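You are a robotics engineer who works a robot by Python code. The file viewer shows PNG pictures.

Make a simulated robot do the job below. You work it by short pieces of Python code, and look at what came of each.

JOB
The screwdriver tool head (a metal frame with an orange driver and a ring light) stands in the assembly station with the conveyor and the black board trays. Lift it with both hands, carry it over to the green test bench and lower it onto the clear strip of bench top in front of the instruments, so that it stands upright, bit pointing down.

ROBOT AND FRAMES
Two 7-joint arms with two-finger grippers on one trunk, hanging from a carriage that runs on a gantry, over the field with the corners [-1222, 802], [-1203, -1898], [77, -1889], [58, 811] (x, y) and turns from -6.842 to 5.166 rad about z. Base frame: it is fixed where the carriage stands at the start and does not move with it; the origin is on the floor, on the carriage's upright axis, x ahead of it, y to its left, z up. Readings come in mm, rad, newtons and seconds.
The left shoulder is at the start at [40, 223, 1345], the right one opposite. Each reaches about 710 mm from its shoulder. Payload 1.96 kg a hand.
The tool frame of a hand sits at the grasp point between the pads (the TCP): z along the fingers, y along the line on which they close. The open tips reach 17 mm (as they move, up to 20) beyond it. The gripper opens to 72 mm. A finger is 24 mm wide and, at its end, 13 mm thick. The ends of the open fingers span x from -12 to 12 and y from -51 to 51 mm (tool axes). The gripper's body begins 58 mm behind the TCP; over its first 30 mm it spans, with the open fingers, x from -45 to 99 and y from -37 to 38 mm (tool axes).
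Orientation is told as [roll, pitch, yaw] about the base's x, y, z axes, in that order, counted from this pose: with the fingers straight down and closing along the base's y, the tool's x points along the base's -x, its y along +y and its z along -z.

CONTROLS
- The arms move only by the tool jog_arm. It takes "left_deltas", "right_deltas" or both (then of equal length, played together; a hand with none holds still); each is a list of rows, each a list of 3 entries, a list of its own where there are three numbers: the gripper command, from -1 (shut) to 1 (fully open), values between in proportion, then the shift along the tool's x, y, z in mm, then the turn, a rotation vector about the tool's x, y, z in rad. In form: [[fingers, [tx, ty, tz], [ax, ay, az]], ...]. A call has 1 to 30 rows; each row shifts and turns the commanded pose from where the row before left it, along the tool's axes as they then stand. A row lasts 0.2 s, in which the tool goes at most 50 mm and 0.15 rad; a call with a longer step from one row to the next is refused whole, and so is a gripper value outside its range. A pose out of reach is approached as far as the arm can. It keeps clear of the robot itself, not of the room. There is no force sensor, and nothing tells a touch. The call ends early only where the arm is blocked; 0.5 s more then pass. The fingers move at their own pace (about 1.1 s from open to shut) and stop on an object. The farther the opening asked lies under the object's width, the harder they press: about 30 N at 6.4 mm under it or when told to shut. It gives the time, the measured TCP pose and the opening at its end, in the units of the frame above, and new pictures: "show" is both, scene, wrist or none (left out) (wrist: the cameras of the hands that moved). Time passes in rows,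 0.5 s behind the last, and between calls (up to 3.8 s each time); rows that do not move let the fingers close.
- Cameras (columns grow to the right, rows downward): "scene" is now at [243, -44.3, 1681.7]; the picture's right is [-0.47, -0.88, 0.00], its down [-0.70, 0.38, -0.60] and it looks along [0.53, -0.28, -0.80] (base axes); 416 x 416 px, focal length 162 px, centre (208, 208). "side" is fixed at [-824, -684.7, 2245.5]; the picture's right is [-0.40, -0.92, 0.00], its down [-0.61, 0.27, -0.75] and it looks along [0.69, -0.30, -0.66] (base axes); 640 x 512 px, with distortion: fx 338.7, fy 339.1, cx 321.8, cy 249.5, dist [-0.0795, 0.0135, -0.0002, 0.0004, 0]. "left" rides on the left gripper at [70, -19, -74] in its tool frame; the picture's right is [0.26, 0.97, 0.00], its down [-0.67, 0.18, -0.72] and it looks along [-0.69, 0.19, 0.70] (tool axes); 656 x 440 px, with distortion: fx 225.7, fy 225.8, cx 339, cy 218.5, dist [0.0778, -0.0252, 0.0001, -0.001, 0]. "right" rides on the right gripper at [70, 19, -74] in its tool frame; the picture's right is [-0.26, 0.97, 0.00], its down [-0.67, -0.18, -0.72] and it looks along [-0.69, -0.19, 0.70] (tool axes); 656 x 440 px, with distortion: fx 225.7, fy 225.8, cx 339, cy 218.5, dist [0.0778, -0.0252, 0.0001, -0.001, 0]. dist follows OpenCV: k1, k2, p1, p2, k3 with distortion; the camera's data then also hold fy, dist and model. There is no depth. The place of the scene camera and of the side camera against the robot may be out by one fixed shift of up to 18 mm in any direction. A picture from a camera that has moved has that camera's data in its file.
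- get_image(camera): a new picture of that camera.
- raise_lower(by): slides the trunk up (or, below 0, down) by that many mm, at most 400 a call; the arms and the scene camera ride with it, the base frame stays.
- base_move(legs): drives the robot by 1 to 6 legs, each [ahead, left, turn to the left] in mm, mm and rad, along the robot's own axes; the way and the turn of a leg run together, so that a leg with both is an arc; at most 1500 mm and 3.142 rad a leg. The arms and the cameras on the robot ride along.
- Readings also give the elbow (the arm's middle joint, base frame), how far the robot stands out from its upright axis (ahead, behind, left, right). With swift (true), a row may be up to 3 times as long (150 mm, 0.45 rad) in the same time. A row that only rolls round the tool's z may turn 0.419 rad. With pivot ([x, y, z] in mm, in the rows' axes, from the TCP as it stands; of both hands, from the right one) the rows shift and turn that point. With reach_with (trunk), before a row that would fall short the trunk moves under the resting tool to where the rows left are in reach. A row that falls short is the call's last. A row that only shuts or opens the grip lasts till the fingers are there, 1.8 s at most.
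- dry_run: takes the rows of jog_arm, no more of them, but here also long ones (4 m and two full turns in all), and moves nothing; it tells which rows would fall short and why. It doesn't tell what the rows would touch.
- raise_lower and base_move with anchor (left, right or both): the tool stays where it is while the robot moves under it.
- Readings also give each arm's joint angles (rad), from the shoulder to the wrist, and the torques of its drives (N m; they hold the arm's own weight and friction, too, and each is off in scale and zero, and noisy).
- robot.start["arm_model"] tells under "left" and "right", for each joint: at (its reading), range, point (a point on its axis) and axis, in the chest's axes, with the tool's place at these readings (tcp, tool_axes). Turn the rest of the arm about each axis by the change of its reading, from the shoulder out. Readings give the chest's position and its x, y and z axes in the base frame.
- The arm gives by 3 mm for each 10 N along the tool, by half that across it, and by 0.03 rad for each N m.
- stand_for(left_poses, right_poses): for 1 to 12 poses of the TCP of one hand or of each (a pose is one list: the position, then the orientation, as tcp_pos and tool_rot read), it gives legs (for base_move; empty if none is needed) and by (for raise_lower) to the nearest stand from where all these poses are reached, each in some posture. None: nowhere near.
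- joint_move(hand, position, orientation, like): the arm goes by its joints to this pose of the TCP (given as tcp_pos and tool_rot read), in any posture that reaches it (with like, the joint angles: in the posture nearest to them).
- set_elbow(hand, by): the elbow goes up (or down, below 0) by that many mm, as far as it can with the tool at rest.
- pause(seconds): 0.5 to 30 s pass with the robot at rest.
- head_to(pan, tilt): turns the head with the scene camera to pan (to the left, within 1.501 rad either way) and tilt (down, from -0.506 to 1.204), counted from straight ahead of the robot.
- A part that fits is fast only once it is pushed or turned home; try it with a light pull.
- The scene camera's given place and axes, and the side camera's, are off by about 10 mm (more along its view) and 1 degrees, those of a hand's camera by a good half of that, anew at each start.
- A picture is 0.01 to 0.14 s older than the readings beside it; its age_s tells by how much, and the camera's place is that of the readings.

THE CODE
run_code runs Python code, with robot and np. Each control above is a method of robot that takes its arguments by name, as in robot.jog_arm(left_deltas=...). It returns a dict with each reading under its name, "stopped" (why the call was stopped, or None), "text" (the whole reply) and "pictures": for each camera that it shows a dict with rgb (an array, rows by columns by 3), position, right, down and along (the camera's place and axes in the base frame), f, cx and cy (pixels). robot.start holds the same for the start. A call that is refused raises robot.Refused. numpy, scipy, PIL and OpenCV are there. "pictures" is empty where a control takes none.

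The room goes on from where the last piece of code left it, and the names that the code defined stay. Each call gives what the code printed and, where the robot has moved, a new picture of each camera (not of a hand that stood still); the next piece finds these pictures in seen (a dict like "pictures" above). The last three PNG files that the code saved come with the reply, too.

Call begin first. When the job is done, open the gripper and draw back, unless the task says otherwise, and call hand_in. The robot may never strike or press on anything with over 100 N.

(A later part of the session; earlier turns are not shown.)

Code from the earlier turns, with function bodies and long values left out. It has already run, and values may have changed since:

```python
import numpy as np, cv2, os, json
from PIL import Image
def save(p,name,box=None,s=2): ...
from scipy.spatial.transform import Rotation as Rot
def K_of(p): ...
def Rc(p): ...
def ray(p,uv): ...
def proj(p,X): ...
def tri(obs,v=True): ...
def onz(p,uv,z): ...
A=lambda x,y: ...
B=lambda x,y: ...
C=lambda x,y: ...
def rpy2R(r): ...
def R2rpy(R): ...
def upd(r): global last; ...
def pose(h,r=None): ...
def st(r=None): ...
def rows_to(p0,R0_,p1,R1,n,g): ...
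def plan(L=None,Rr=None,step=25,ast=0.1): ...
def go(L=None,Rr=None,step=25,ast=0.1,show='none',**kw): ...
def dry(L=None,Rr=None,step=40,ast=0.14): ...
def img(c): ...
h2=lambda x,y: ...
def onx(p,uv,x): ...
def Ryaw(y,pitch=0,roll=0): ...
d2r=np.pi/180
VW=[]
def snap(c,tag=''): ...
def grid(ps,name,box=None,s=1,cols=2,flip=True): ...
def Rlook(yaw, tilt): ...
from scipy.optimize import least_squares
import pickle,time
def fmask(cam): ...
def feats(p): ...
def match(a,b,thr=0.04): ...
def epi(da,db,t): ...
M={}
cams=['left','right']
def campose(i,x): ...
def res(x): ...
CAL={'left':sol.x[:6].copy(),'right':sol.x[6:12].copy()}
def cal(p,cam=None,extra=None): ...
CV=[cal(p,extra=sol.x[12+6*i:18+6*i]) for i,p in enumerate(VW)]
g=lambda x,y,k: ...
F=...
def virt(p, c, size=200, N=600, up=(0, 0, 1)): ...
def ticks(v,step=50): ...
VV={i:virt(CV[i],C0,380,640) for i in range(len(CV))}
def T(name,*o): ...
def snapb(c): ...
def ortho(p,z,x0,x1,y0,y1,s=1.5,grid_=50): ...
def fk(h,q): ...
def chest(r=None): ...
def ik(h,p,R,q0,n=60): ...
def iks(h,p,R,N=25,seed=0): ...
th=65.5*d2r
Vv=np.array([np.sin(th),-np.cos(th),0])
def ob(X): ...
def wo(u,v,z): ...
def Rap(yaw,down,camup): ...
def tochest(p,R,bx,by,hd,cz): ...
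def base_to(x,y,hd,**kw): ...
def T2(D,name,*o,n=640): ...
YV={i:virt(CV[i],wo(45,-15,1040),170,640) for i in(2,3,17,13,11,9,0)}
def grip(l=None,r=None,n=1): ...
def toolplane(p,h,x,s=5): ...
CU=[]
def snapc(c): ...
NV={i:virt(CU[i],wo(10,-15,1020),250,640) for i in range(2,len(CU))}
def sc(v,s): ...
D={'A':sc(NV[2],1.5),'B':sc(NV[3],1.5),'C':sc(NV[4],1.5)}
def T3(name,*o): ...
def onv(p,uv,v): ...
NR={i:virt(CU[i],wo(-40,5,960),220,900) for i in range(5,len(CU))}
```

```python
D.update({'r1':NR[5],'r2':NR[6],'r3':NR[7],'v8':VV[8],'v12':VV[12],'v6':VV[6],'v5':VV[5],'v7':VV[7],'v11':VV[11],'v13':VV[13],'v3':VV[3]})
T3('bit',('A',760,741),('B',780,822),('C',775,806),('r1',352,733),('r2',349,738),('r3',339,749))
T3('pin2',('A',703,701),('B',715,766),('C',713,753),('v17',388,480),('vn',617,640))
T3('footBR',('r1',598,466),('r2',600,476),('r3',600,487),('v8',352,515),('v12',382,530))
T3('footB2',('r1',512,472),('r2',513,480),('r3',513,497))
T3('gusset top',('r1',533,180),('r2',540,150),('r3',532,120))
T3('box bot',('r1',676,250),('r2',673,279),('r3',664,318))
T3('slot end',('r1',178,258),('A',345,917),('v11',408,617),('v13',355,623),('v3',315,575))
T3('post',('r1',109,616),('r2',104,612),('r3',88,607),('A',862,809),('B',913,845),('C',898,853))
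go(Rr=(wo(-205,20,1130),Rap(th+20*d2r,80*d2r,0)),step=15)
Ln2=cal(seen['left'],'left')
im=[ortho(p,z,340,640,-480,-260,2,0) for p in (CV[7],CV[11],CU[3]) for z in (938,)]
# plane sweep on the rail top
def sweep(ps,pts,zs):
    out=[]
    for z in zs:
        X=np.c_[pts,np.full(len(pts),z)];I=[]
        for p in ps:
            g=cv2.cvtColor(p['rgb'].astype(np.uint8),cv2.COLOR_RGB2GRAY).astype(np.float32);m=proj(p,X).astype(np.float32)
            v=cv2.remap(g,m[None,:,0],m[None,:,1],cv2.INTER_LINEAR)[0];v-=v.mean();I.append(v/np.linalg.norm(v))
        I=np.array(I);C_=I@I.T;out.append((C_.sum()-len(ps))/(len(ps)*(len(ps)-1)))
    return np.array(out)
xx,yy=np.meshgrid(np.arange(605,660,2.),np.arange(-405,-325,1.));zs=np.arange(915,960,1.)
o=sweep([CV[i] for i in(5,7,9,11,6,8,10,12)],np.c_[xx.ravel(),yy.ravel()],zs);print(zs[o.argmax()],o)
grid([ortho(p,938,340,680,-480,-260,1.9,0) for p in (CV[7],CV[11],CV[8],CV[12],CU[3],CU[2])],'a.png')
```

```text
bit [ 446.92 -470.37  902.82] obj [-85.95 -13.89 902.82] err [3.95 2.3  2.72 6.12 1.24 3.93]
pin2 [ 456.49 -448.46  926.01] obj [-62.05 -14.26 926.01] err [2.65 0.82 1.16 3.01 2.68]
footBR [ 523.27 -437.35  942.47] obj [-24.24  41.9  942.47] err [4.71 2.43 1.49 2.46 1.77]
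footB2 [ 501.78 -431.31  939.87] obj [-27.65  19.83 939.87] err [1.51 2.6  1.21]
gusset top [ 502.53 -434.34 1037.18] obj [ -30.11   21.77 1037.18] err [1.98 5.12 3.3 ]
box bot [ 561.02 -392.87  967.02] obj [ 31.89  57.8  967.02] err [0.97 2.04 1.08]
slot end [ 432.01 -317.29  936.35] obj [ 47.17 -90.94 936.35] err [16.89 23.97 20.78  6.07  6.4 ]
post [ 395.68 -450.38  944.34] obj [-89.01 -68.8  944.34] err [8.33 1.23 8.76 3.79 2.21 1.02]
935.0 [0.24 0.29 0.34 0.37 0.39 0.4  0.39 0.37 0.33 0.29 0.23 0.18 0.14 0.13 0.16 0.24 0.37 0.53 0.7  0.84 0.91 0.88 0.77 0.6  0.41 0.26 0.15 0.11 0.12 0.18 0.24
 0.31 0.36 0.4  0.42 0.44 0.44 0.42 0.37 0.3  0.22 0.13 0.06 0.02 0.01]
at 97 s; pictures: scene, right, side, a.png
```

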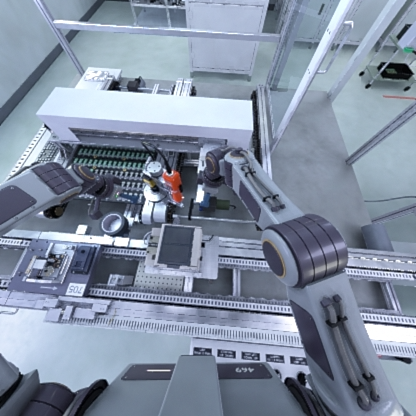

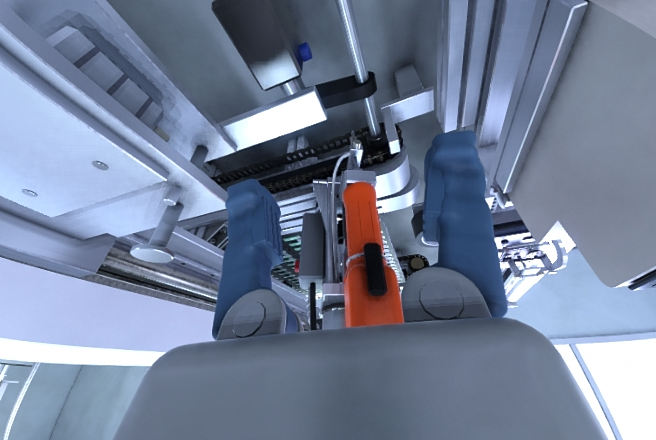

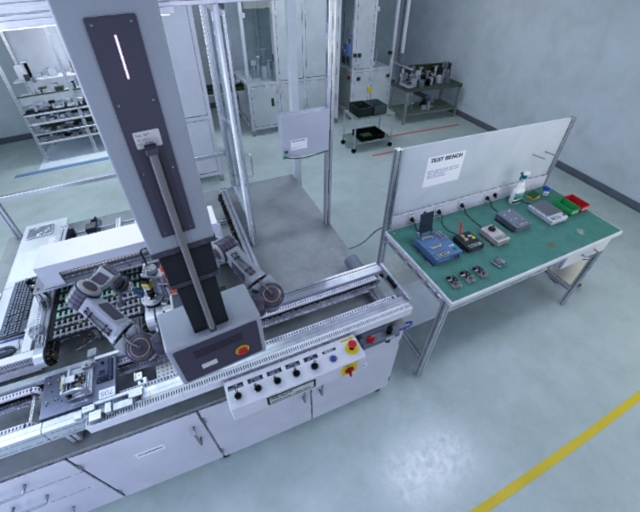

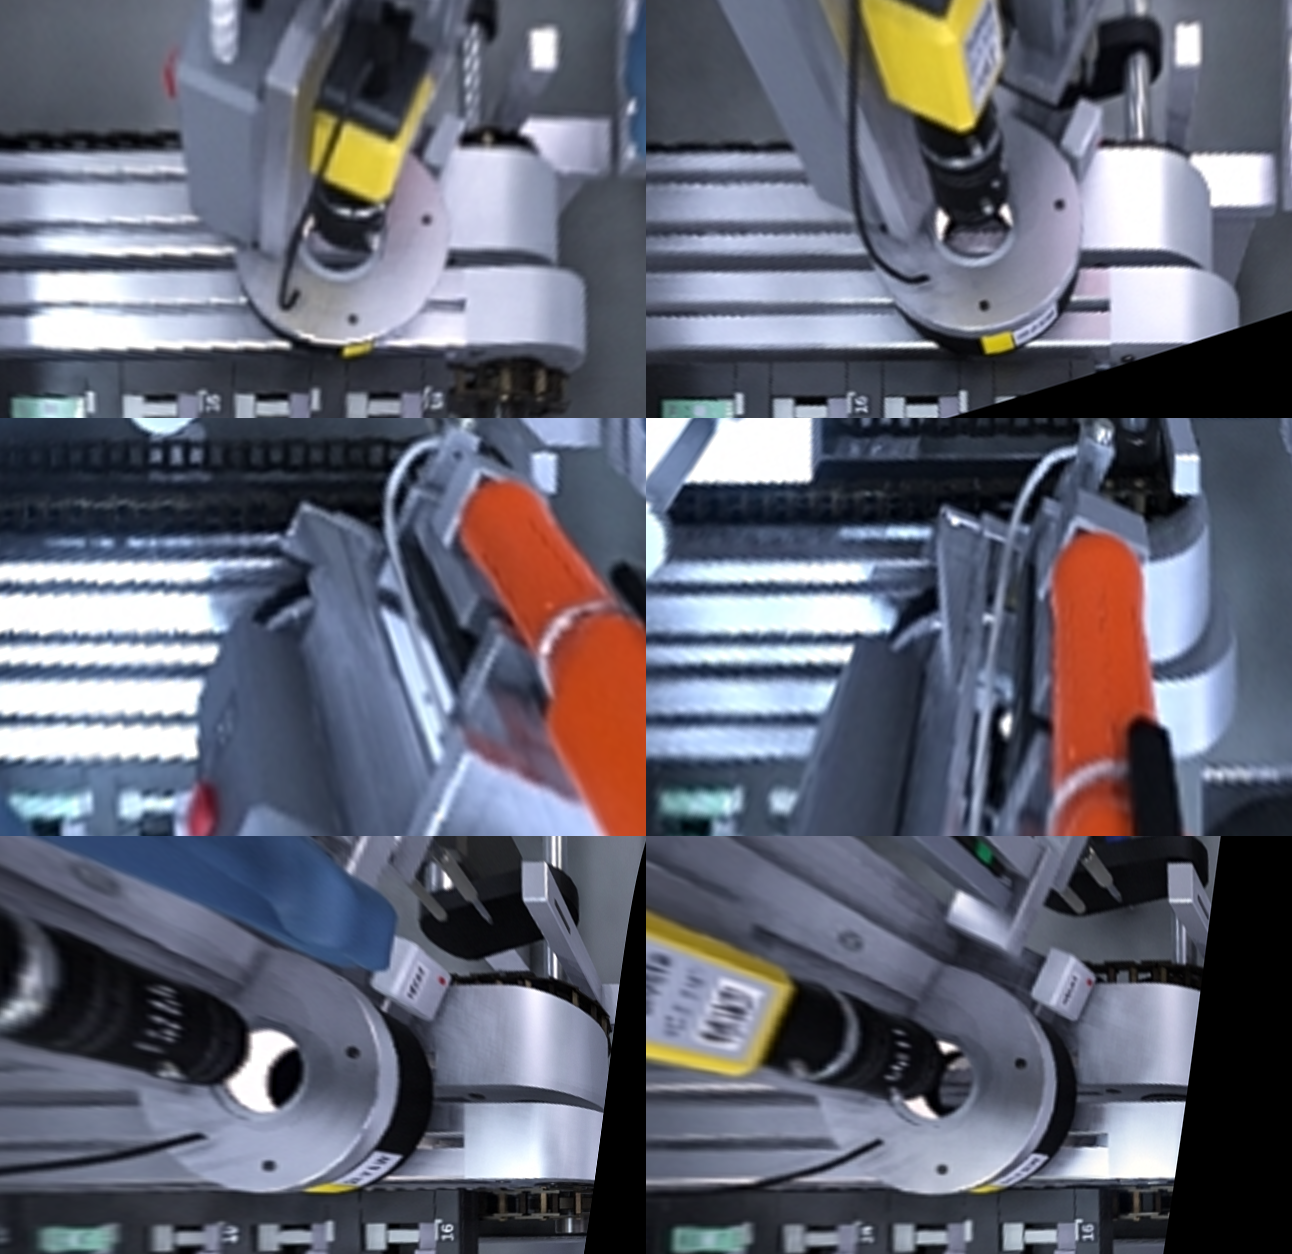

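```python
go(L=(wo(50,-170,1200),Rap(th-np.pi/2,55*d2r,0)),Rr=(wo(-230,10,1260),Rap(th,55*d2r,0)),step=20)
upd(robot.raise_lower(by=195))
base_to(-115,-337,-0.044)
st()
phi=6*d2r
RLg=Rap(th-np.pi/2-phi,20*d2r,1);RRg=Rap(th,20*d2r,1)
pLg=wo(47.5,-17,1001);pRg=wo(-86+8,-14,1160)
c,Rch=chest();c=c.copy();c[2]=1290
for h,p,R in(('left',pLg,RLg),('right',pRg,RRg)):
    s=iks(h,Rch.T@(p-c),Rch.T@R,N=50);print(h,len(s))
    for x in sorted(s,key=lambda x:-x[2][2])[:12:2]:print('  ',round(x[0],2),x[1],c+Rch@x[2])
```

```text
left [375.3, -62.8, 1393.8] [0.004, -0.61, -0.558] w 71.8 el [55.7, 71.9, 1637.8] 
   q [2.564, 0.892, 0.461, 1.787, 0.576, -0.319, -1.171] 
   tq [10.79, -5.29, 7.07, -2.61, -1.17, 0.25, 0.08]
right [378.8, -393.6, 1452.8] [0.003, -0.605, 1.008] w 72.0 el [91.1, -561.5, 1697.7] 
   q [2.52, -0.007, 0.258, 1.475, -0.379, -0.614, -0.574] 
   tq [12.08, 1.48, 1.47, -5.09, -0.55, 0.34, -0.07]
base [-114.8, -339.7, -0.041] chest [-113.9, -337.9, 1504.2] out [550.0, 94.0, 492.0, 275.0] t 104.9
left 23
   0.02 [ 1.55 -0.28 -0.05  0.89 -0.25  0.55  2.98] [ 182.53 -198.   1257.28]
   0.22 [ 1.54 -0.18  0.14  0.88 -0.27  0.5   2.76] [ 187.51 -178.91 1253.81]
   0.37 [ 1.48 -0.03  0.46  0.89 -0.28  0.42  2.39] [ 190.85 -148.71 1240.62]
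   0.45 [ 1.42  0.04  0.67  0.89 -0.27  0.37  2.18] [ 189.71 -133.31 1228.71]
   0.59 [ 1.2   0.18  1.26  0.9  -0.18  0.27  1.6 ] [ 175.92 -105.5  1186.5 ]
   0.6 [ 1.    0.2   1.72  0.9  -0.07  0.23  1.17] [ 158.01 -102.65 1152.4 ]
right 23
   0.51 [ 1.84  0.34  0.29  0.99 -0.96 -0.42  2.28] [ 159.9  -651.55 1329.75]
   0.09 [ 1.76  0.09 -0.36  0.69 -1.38  0.08  2.74] [ 173.83 -607.16 1314.21]
   1.0 [ 1.71  0.6   0.99  1.18 -0.2  -0.63  1.68] [ 139.04 -699.99 1306.6 ]
   1.04 [ 1.63  0.64  1.21  1.19  0.03 -0.64  1.51] [ 135.69 -706.18 1292.73]
   1.05 [ 1.57  0.65  1.35  1.18  0.17 -0.63  1.41] [ 134.57 -707.75 1283.68]
   1.06 [ 1.51  0.65  1.48  1.17  0.3  -0.62  1.31] [ 134.02 -707.89 1274.55]
at 105 s; pictures: scene, right, left, side
```

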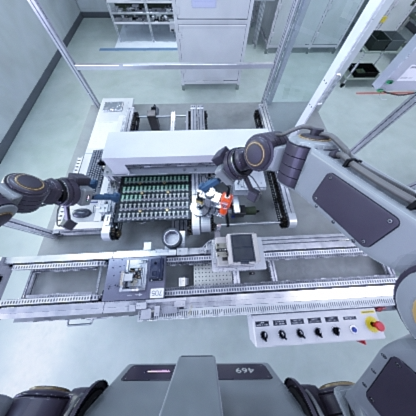

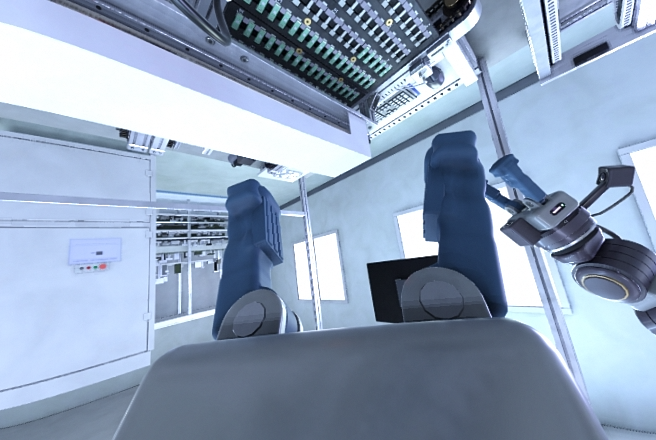

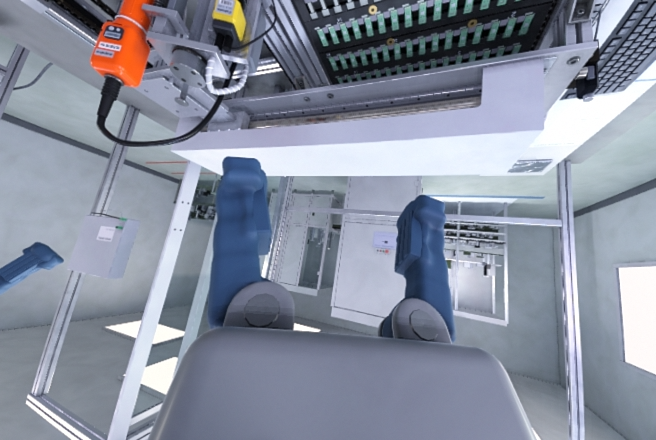

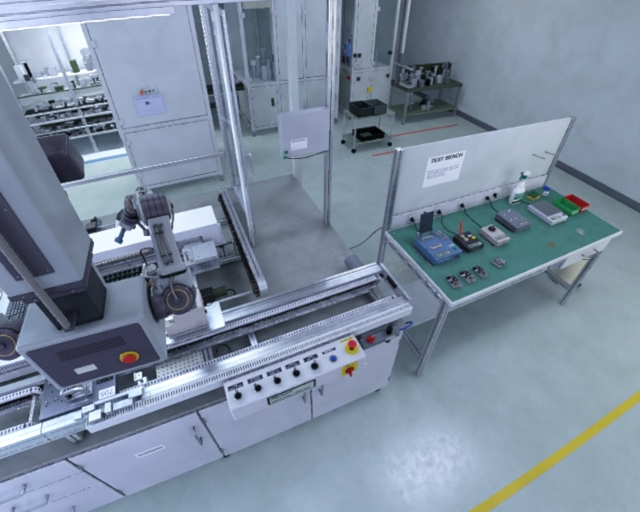

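```python
Rz180=Rot.from_euler('z',np.pi).as_matrix()
dz=np.array([0,0,214.])
Lp=pLg-130*RLg[:,2]+dz;Rp=pRg-110*RRg[:,2]+dz
print(Lp,Rp)
t=dry(L=(Lp,RLg@Rz180),Rr=(Rp,RRg@Rz180))['text']
if 'every row' in t:
    go(L=(Lp,RLg@Rz180),Rr=(Rp,RRg@Rz180),step=20);st()
    d=dict(left_deltas=[[1,[0,0,0],[0,0,-np.pi/16]]]*16,right_deltas=[[1,[0,0,0],[0,0,np.pi/16]]]*16)
    t=robot.dry_run(**d)['text'];print(t)
    if 'every row' in t: upd(robot.jog_arm(**d));st()
```

```text
[ 394.17 -285.64 1259.46] [ 407.25 -557.15 1411.62]
every row is in reach
left [393.4, -287.2, 1259.9] [-0.006, -1.217, -0.531] w 71.8 el [180.8, -21.8, 1504.4] 
   q [1.67, 0.482, 0.665, 1.773, -0.45, 0.702, -1.346] 
   tq [12.42, -0.77, 6.6, -0.43, -1.75, 0.2, 0.04]
right [407.8, -558.6, 1411.6] [-0.007, -1.221, 1.148] w 72.0 el [113.4, -715.2, 1576.5] 
   q [2.059, 0.634, 0.25, 1.23, -0.934, -0.628, -0.991] 
   tq [12.96, -2.58, 4.81, -3.48, -1.52, 0.35, -0.02]
base [-114.8, -339.7, -0.041] chest [-115.2, -338.7, 1503.2] out [586.0, 94.0, 400.0, 451.0] t 108.3
every row is in reach
left [392.6, -286.3, 1258.6] [0.01, 1.22, 2.617] w 71.8 el [126.8, 25.6, 1389.9] 
   q [1.025, 0.724, 1.567, 1.784, -0.171, 0.59, 1.23] 
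   tq [11.31, -0.05, 7.99, 3.0, -1.78, -0.27, 0.11]
right [407.5, -557.8, 1413.6] [0.001, 1.222, -2.004] w 72.0 el [81.9, -763.5, 1544.0] 
   q [1.89, 0.916, 0.962, 1.37, -0.07, -0.784, 1.592] 
   tq [12.95, -1.78, 7.24, -0.76, -1.55, 0.05, -0.02]
base [-114.8, -339.7, -0.041] chest [-115.2, -338.7, 1503.6] out [586.0, 94.0, 435.0, 485.0] t 112.1
at 112 s; pictures: scene, right, left, side
```

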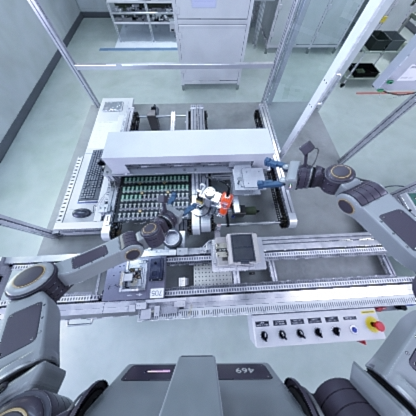

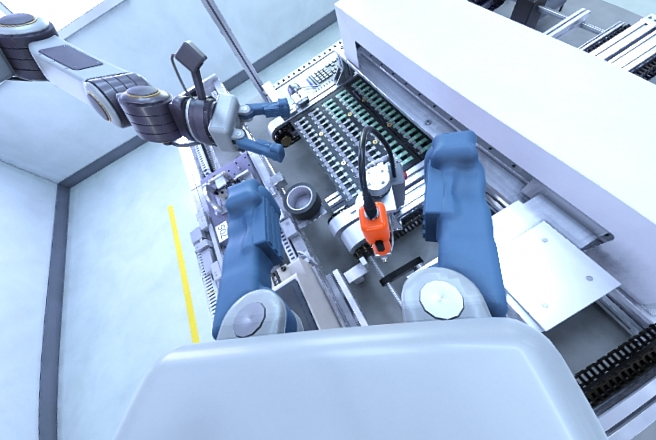

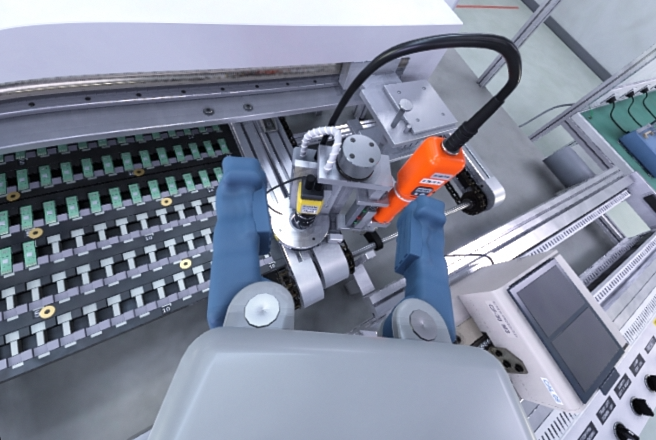

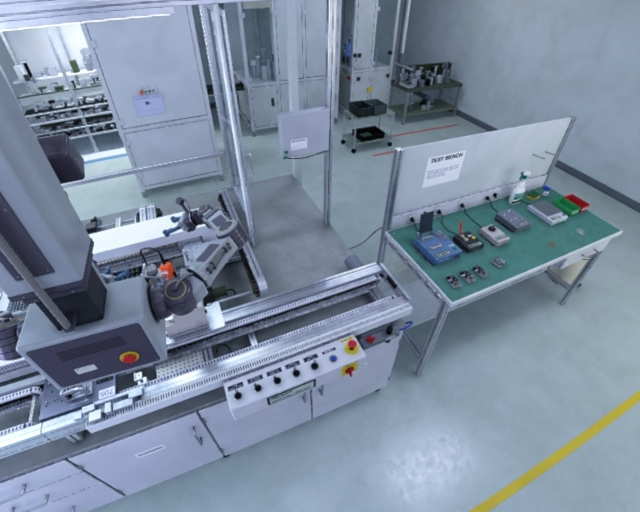

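```python
PC=[]
for (i,j),ij in M.items():
    a,b=CV[i],CV[j];da=a['n'][ij[:,0]]@Rc(a);db=b['n'][ij[:,1]]@Rc(b);t=b['position']-a['position']
    e=epi(da,db,t);c_=(da*db).sum(1);s=((da@t)-c_*(db@t))/(1-c_*c_+1e-12)
    ok=(abs(e)<0.003)&(c_<np.cos(0.1));PC.append((a['position']+da*s[:,None])[ok])
PC=np.concatenate(PC)
for y0 in range(100,-450,-50):
    print(y0,[ (int(np.max(PC[m,2])) if (m:=(PC[:,0]>x0)&(PC[:,0]<=x0+50)&(PC[:,1]>y0-50)&(PC[:,1]<=y0)).any() else 0) for x0 in range(50,450,50)])
upd(robot.set_elbow(hand='left',by=70));st()
a=snapc('right');tp,R=pose('left')
save(virt(a,tp-80*R[:,2],330,800),'a.png',None,1)
```

```text
100 [0, 0, 931, 0, 0, 0, 0, 0]
50 [0, 0, 949, 935, 0, 0, 0, 0]
0 [0, 946, 950, 974, 0, 0, 0, 0]
-50 [926, 937, 0, 949, 0, 0, 0, 0]
-100 [933, 933, 0, 0, 945, 0, 0, 1150]
-150 [899, 950, 0, 904, 933, 1263, 1183, 1150]
-200 [899, 0, 0, 1148, 1118, 1177, 958, 1118]
-250 [897, 1040, 993, 1128, 1102, 0, 944, 938]
-300 [834, 1032, 1041, 1077, 948, 0, 925, 941]
-350 [0, 984, 1077, 1001, 1078, 0, 927, 963]
-400 [904, 1049, 1094, 1103, 1145, 1027, 937, 1033]
left [393.0, -287.5, 1260.0] [0.006, 1.221, 2.612] w 71.8 el [156.0, 13.0, 1453.8] 
   q [1.415, 0.648, 1.035, 1.777, -0.34, 0.639, 1.524] 
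   tq [12.87, -0.72, 7.61, 1.57, -1.67, 0.09, 0.13]
right [407.5, -557.9, 1413.6] [0.002, 1.223, -1.999] w 72.0 el [81.9, -763.5, 1544.0] 
   q [1.89, 0.916, 0.96, 1.37, -0.072, -0.782, 1.59] 
   tq [12.39, -2.3, 7.21, -1.07, -1.65, -0.05, -0.08]
base [-114.8, -339.7, -0.041] chest [-115.2, -338.7, 1503.7] out [586.0, 94.0, 433.0, 485.0] t 113.4
at 113 s; pictures: scene, side, a.png
```

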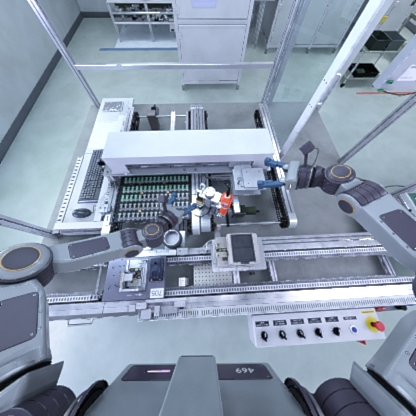

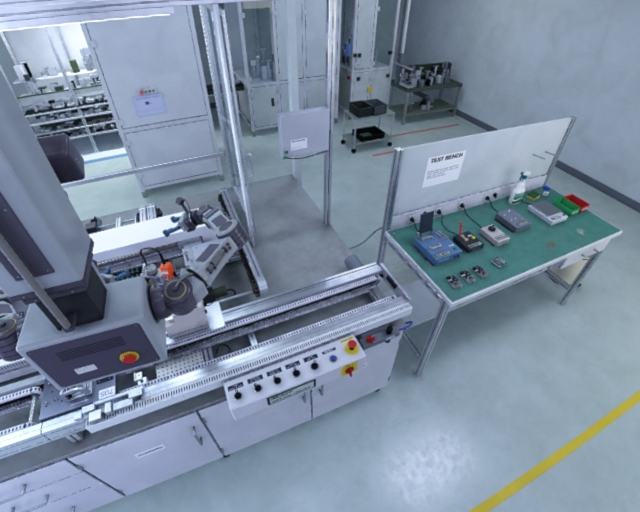

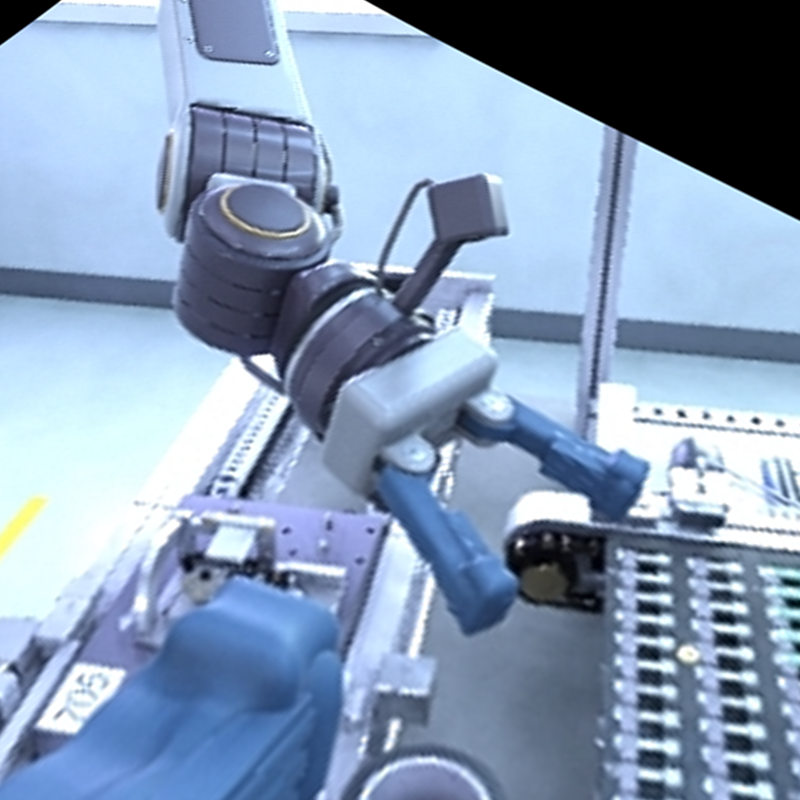

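```python
upd(robot.raise_lower(by=-150));st()
a=snapc('right');b=snapc('left')
r=upd(robot.raise_lower(by=-64));st()
a=snapc('right');b=snapc('left')
def mark(p,pts,name,s=2,box=None):
    im=cv2.resize(p['rgb'].astype(np.uint8),None,fx=s,fy=s,interpolation=cv2.INTER_CUBIC)
    for X in pts:
        u,v=(proj(p,X)[0]+.5)*s-.5
        cv2.drawMarker(im,(int(round(u)),int(round(v))),(0,255,0),cv2.MARKER_CROSS,10,1)
    if box: im=im[box[1]*s:box[3]*s,box[0]*s:box[2]*s]
    Image.fromarray(im).save(name)
KP=[F,wo(28.3,-50.4,965.8),wo(88.1,-37.3,965.7),wo(-86,-13.9,903),wo(-86.6,-13.8,1194.8),wo(-23.6,-47.7,944.4),wo(-113.8,-13.4,1142),wo(-85.8,-30.7,1028.2)]
mark(a,KP,'a.png');mark(b,KP,'b.png')
```

```text
left [392.6, -285.5, 1110.5] [0.003, 1.222, 2.612] w 71.8 el [157.4, 11.6, 1307.0] 
   q [1.421, 0.642, 1.019, 1.773, -0.349, 0.639, 1.529] 
   tq [12.0, -0.48, 7.68, 1.03, -1.8, -0.05, 0.04]
right [406.7, -557.0, 1264.4] [0.0, 1.223, -1.999] w 72.0 el [80.3, -761.6, 1391.0] 
   q [1.876, 0.92, 0.977, 1.37, -0.058, -0.78, 1.578] 
   tq [12.17, -1.86, 7.07, -0.84, -1.72, 0.02, -0.11]
base [-114.8, -339.7, -0.041] chest [-115.3, -338.6, 1354.9] out [586.0, 94.0, 432.0, 485.0] t 116.1
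left [393.3, -285.7, 1046.8] [0.003, 1.224, 2.612] w 71.8 el [159.6, 11.8, 1241.5] 
   q [1.426, 0.644, 1.023, 1.778, -0.344, 0.641, 1.532] 
   tq [12.19, -0.18, 7.71, 0.99, -1.7, -0.06, 0.1]
right [408.1, -557.6, 1200.0] [0.0, 1.223, -1.999] w 72.0 el [79.9, -763.2, 1328.2] 
   q [1.883, 0.92, 0.979, 1.372, -0.052, -0.782, 1.58] 
   tq [12.6, -2.77, 7.1, -1.03, -1.75, -0.05, -0.04]
base [-114.8, -339.7, -0.041] chest [-114.6, -338.9, 1288.9] out [586.0, 94.0, 433.0, 485.0] t 117.5
at 118 s; pictures: scene, right, left, side, a.png, b.png
```

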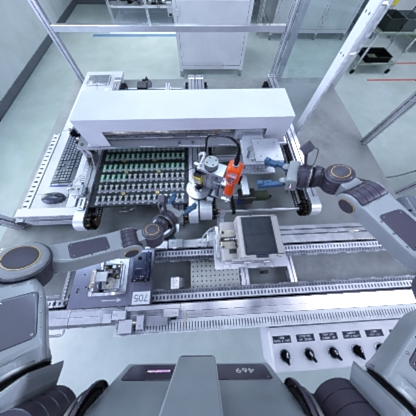

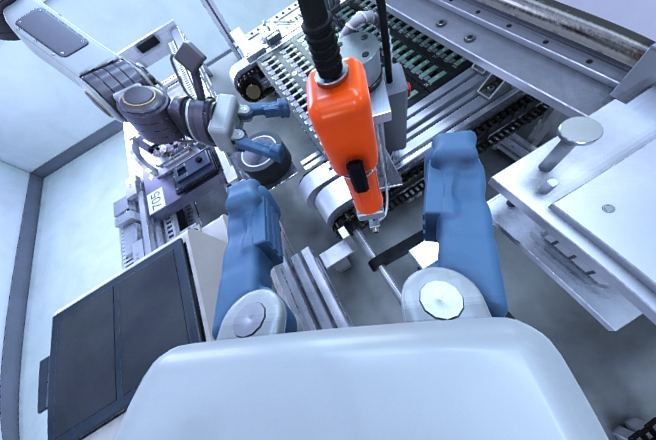

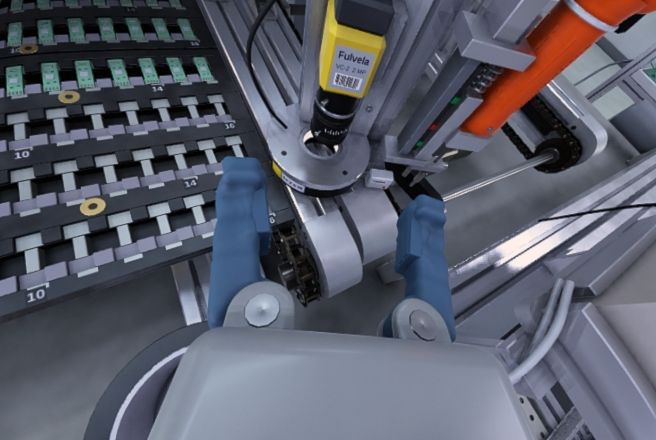

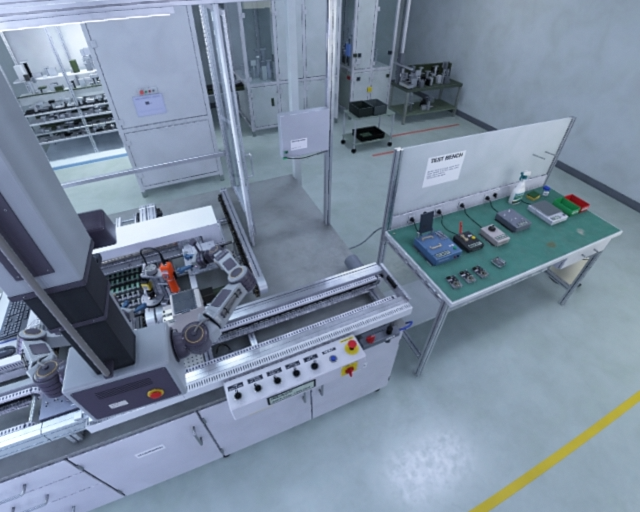

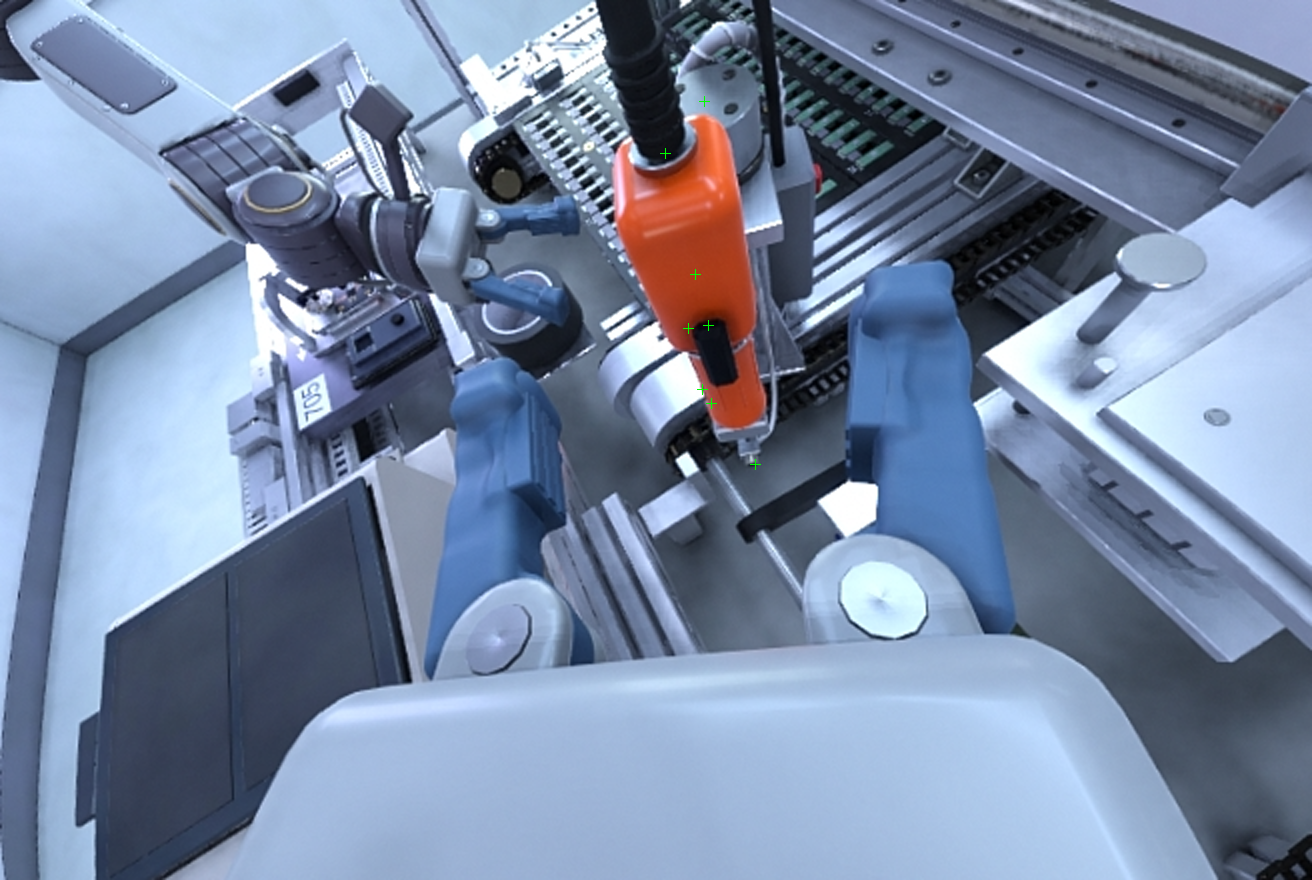

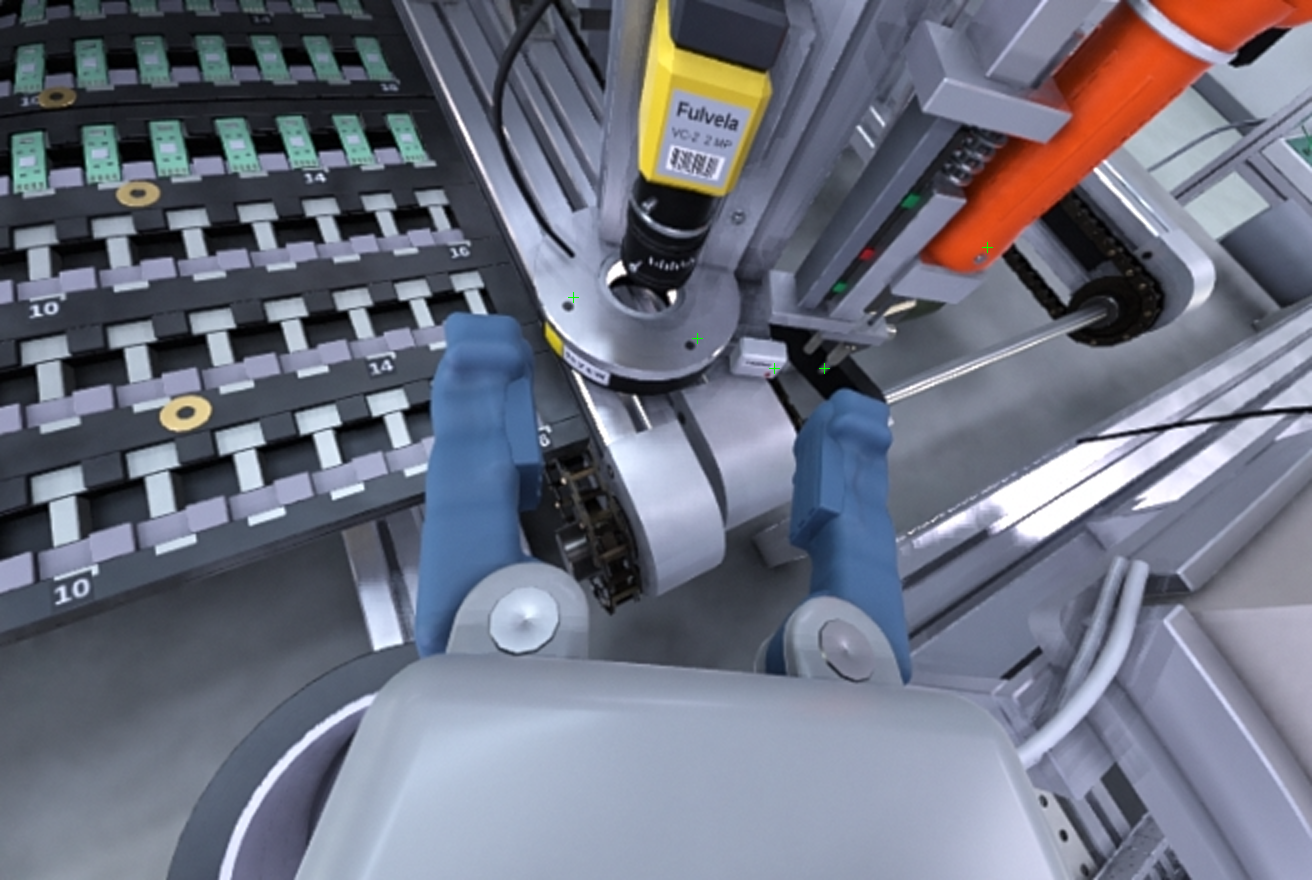

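```python
ALL=[cal(p) for p in VW]+[dict(p) for p in CU]
for p in ALL: feats(p)
nV=len(VW);print(len(ALL))
M2=dict(M)
for j in range(nV,len(ALL)):
    for i in range(j):
        ij=match(ALL[i],ALL[j],0.03)
        if len(ij)>=12 and np.linalg.norm(ALL[i]['position']-ALL[j]['position'])>30:M2[i,j]=ij
print(len(M2),{k:len(v) for k,v in M2.items() if k[1]>=len(ALL)-4})
def topix(v,src,uv):
    o,d=ray(v,uv);return proj(src,o+200*d)[0]
Lx=len(ALL)-1;Rx=len(ALL)-2
hp=lambda x,y:((x+.5)/2-.5,(y+.5)/2-.5)
def yv(i,x,y): return (i,topix(YV[i],CV[i],(x%640,y%640)))
def nv(k,x,y): i={'A':2,'B':3,'C':4}[k];return (nV+i,topix(D[k],CU[i],(x,y)))
def rv(k,x,y): i={'r1':5,'r2':6,'r3':7}[k];return (nV+i,topix(D[k],CU[i],(x,y)))
MAN={'rs1':[yv(2,354,1220),yv(3,1056,1178),yv(17,414,575),yv(13,1081,540),yv(11,448,1155),yv(9,1087,1111),yv(0,266,581),nv('A',419,724),nv('B',417,747),nv('C',412,740),(Lx,hp(690,346))],
'rs2':[yv(2,163,1146),yv(3,849,1202),yv(17,201,593),yv(13,894,623),yv(11,293,1271),yv(9,963,1254),yv(0,170,430),nv('A',199,697),nv('B',176,727),nv('C',184,710),(Lx,hp(568,306))],
'col':[yv(2,449,1016),yv(3,1049,959),yv(17,409,358),yv(0,449,449),nv('A',471,501),nv('B',471,534),nv('C',475,525),(Lx,hp(738,217))],
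'led':[nv('A',606,757),nv('B',621,800),nv('C',612,794),yv(17,567,568),yv(13,547,490),(Lx,hp(768,375))],
'dscrew':[nv('A',872,476),nv('B',871,460),(Lx,hp(982,258))],
'bit':[nv('A',760,741),nv('B',780,822),nv('C',775,806),rv('r1',352,733),rv('r2',349,738),rv('r3',339,749)],
'flange':[(0,(250+427/5-.4,100+642/5-.4)),(2,g(280,427,0)),(3,g(934,424,1)),(5,g(294,1088,2)),(7,g(943,1086,3)),(6,g(1064,460,1)),(8,g(377,1123,2))],
'drvtop':[(i,topix(VV[i],CV[i],(x%640,y%640))) for i,x,y in((0,457,262),(1,368,268),(6,886,268),(8,180,885),(12,884,856),(5,403,100),(7,998,88),(11,400,748))]+[(Rx,hp(663,150))]}
MN={k:[(i,(lambda o,d:Rc(ALL[i])@d)(*ray(ALL[i],uv))) for i,uv in v] for k,v in MAN.items()}
RC=[Rc(p).T for p in ALL];CI=np.array([cams.index(p['cam']) for p in ALL]);POS=np.array([p['position'] for p in ALL]);RC=np.array(RC)
I_=np.concatenate([np.full(len(ij),i) for (i,j),ij in M2.items()]);J_=np.concatenate([np.full(len(ij),j) for (i,j),ij in M2.items()])
NA=np.concatenate([ALL[i]['n'][ij[:,0]] for (i,j),ij in M2.items()]);NB=np.concatenate([ALL[j]['n'][ij[:,1]] for (i,j),ij in M2.items()])
def poses2(x):
    e=x[:12].reshape(2,6)[CI]+x[12:].reshape(-1,6)
    return POS+np.einsum('nij,nj->ni',RC,e[:,:3]),RC@Rot.from_rotvec(e[:,3:]/1000).as_matrix()
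def manpts(Pp,Rr):
    o={};r=[]
    for k,v in MN.items():
        ii=[i for i,n in v];d=np.array([Rr[i]@n for i,n in v]);Mx=np.eye(3)-d[:,:,None]*d[:,None,:]
        X=np.linalg.solve(Mx.sum(0),np.einsum('nij,nj->i',Mx,Pp[ii]));o[k]=X
        w=X-Pp[ii];w/=np.linalg.norm(w,axis=1,keepdims=True);r.append(((w-d)*225).ravel())
    return o,np.concatenate(r)
def res2(x):
    Pp,Rr=poses2(x)
    e=epi(np.einsum('nij,nj->ni',Rr[I_],NA),np.einsum('nij,nj->ni',Rr[J_],NB),Pp[J_]-Pp[I_])*225/0.4
    return np.concatenate([0.6*np.sign(e)*np.sqrt(np.log1p(e*e)),manpts(Pp,Rr)[1]/0.4,(x[:12]+np.r_[CAL['left'],CAL['right']])/np.tile([6,6,6,10,10,10],2),x[12:]/np.tile([.7,.7,.7,2,2,2],len(ALL))])
t0=time.time();s2=least_squares(res2,np.zeros(12+6*len(ALL)),max_nfev=30);print(time.time()-t0)
print(s2.x[:12]);print(s2.x[12:].reshape(-1,6)[nV:]);print(np.sqrt(np.diag(np.linalg.inv(s2.jac.T@s2.jac)))[:12])
o,r_=manpts(*poses2(s2.x));print(np.sqrt((r_**2).mean()))
for k,v in o.items():print(k,v,ob(v))
```

```text
32
164 {(4, 28): 49, (6, 28): 78, (12, 28): 17, (14, 28): 22, (16, 28): 108, (18, 28): 15, (20, 28): 32, (27, 28): 135, (2, 29): 31, (3, 29): 109, (5, 29): 50, (7, 29): 18, (9, 29): 12, (11, 29): 28, (13, 29): 127, (15, 29): 80, (17, 29): 107, (19, 29): 15, (21, 29): 35, (22, 29): 15, (0, 30): 12, (4, 30): 54, (6, 30): 63, (12, 30): 16, (14, 30): 32, (16, 30): 69, (18, 30): 33, (20, 30): 46, (24, 30): 29, (27, 30): 69, (28, 30): 309, (3, 31): 43, (5, 31): 27, (9, 31): 13, (11, 31): 22, (13, 31): 70, (15, 31): 42, (17, 31): 85, (21, 31): 32, (22, 31): 46, (23, 31): 35, (29, 31): 311}
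10.753896236419678
[ 2.14 -1.8  -1.69 -0.76 -3.17 -0.01  0.08 -0.08  0.42 -0.45  0.74 -0.91]
[[ 0.02 -0.42 -0.1   0.26  0.52 -0.06]
 [-0.11 -0.24  0.06 -0.97 -1.02 -0.27]
 [ 0.26 -0.12 -0.15  0.89 -0.46 -0.16]
 [ 0.    0.32  0.13  0.4   0.18 -0.58]
 [-0.44 -0.2  -0.06  0.01 -0.13 -1.  ]
 [-0.06  0.14  0.16 -0.59 -0.49 -0.38]
 [ 0.23 -0.2  -0.27  0.65  0.75 -0.76]
 [-0.17 -0.2   0.21  0.17 -0.54  0.02]
 [ 0.44  0.13  0.14  0.51  2.24 -0.27]
 [-0.54 -0.11  0.12 -0.21 -0.35  0.18]
 [ 0.3  -0.5   0.02  0.02 -0.19  0.4 ]
 [ 0.3   0.22  0.46 -0.93 -1.57 -0.94]
 [ 0.27 -0.18 -0.04  0.11 -0.59  0.05]]
[0.31 0.36 0.66 0.86 0.89 1.08 0.34 0.38 0.8  0.75 0.8  1.15]
0.16725465012245294
rs1 [ 461.33 -350.48  962.74] [ 29.12 -50.49 962.74]
rs2 [ 498.37 -301.18  962.72] [ 89.35 -37.23 962.72]
col [ 503.17 -388.54  995.66] [ 11.84   3.37 995.66]
led [ 441.74 -399.24  941.4 ] [-23.37 -48.09 941.4 ]
dscrew [ 429.09 -461.31 1027.74] [ -85.1   -33.87 1027.74]
bit [ 446.25 -469.45  901.22] [-85.39 -14.88 901.22]
flange [ 495.3  -396.67 1154.57] [   1.18   -0.42 1154.57]
drvtop [ 446.47 -470.25 1194.1 ] [ -86.03  -14.34 1194.1 ]
at 118 s; pictures: none, as the robot has not moved
```

```python
CAL['left']=CAL['left']+s2.x[:6];CAL['right']=CAL['right']+s2.x[6:12]
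Pp,Rr_=poses2(s2.x)
for i,p in enumerate(ALL): p['position']=Pp[i];p['right'],p['down'],p['along']=Rr_[i].T
KPd=o
def wire(p,curves,name=None,s=3,box=None):
    im=cv2.resize(p['rgb'].astype(np.uint8),None,fx=s,fy=s,interpolation=cv2.INTER_CUBIC)
    for X in curves:
        uv=(proj(p,np.array(X))+.5)*s-.5
        cv2.polylines(im,[np.round(uv*16).astype(np.int32)],False,(0,255,0),1,cv2.LINE_AA,4)
    if box: im=im[box[1]*s:box[3]*s,box[0]*s:box[2]*s]
    if name: Image.fromarray(im).save(name)
    return dict(rgb=im)
def circ(u,v,z,r): return [wo(u+r*np.cos(a),v+r*np.sin(a),z) for a in np.linspace(0,2*np.pi,40)]
def rect(u0,u1,v0,v1,z): return [wo(u0,v0,z),wo(u1,v0,z),wo(u1,v1,z),wo(u0,v1,z),wo(u0,v0,z)]
MOD=[circ(48.5,-15,1009,17),circ(48.5,-15,978,16),circ(48.5,-15,962.7,52),circ(48.5,-15,937,50),rect(31,66,-32,2,1027),rect(31,66,-32,2,1068),rect(19,31,-9,2,1027),rect(19,31,-9,2,1074),rect(-109,-63,-35,7,1182),rect(-109,-63,-35,7,1115),circ(0,0,1154.6,25)]
grid([wire(virt(ALL[i],wo(40,-15,1010),170,640),MOD,s=1) for i in(Lx,nV+3,11,0)],'a.png')
grid([wire(virt(ALL[i],wo(-86,-15,1150),150,640),MOD,s=1) for i in(Rx,nV+1,nV,7)],'b.png')
```

```text
at 118 s; pictures: a.png, b.png
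```

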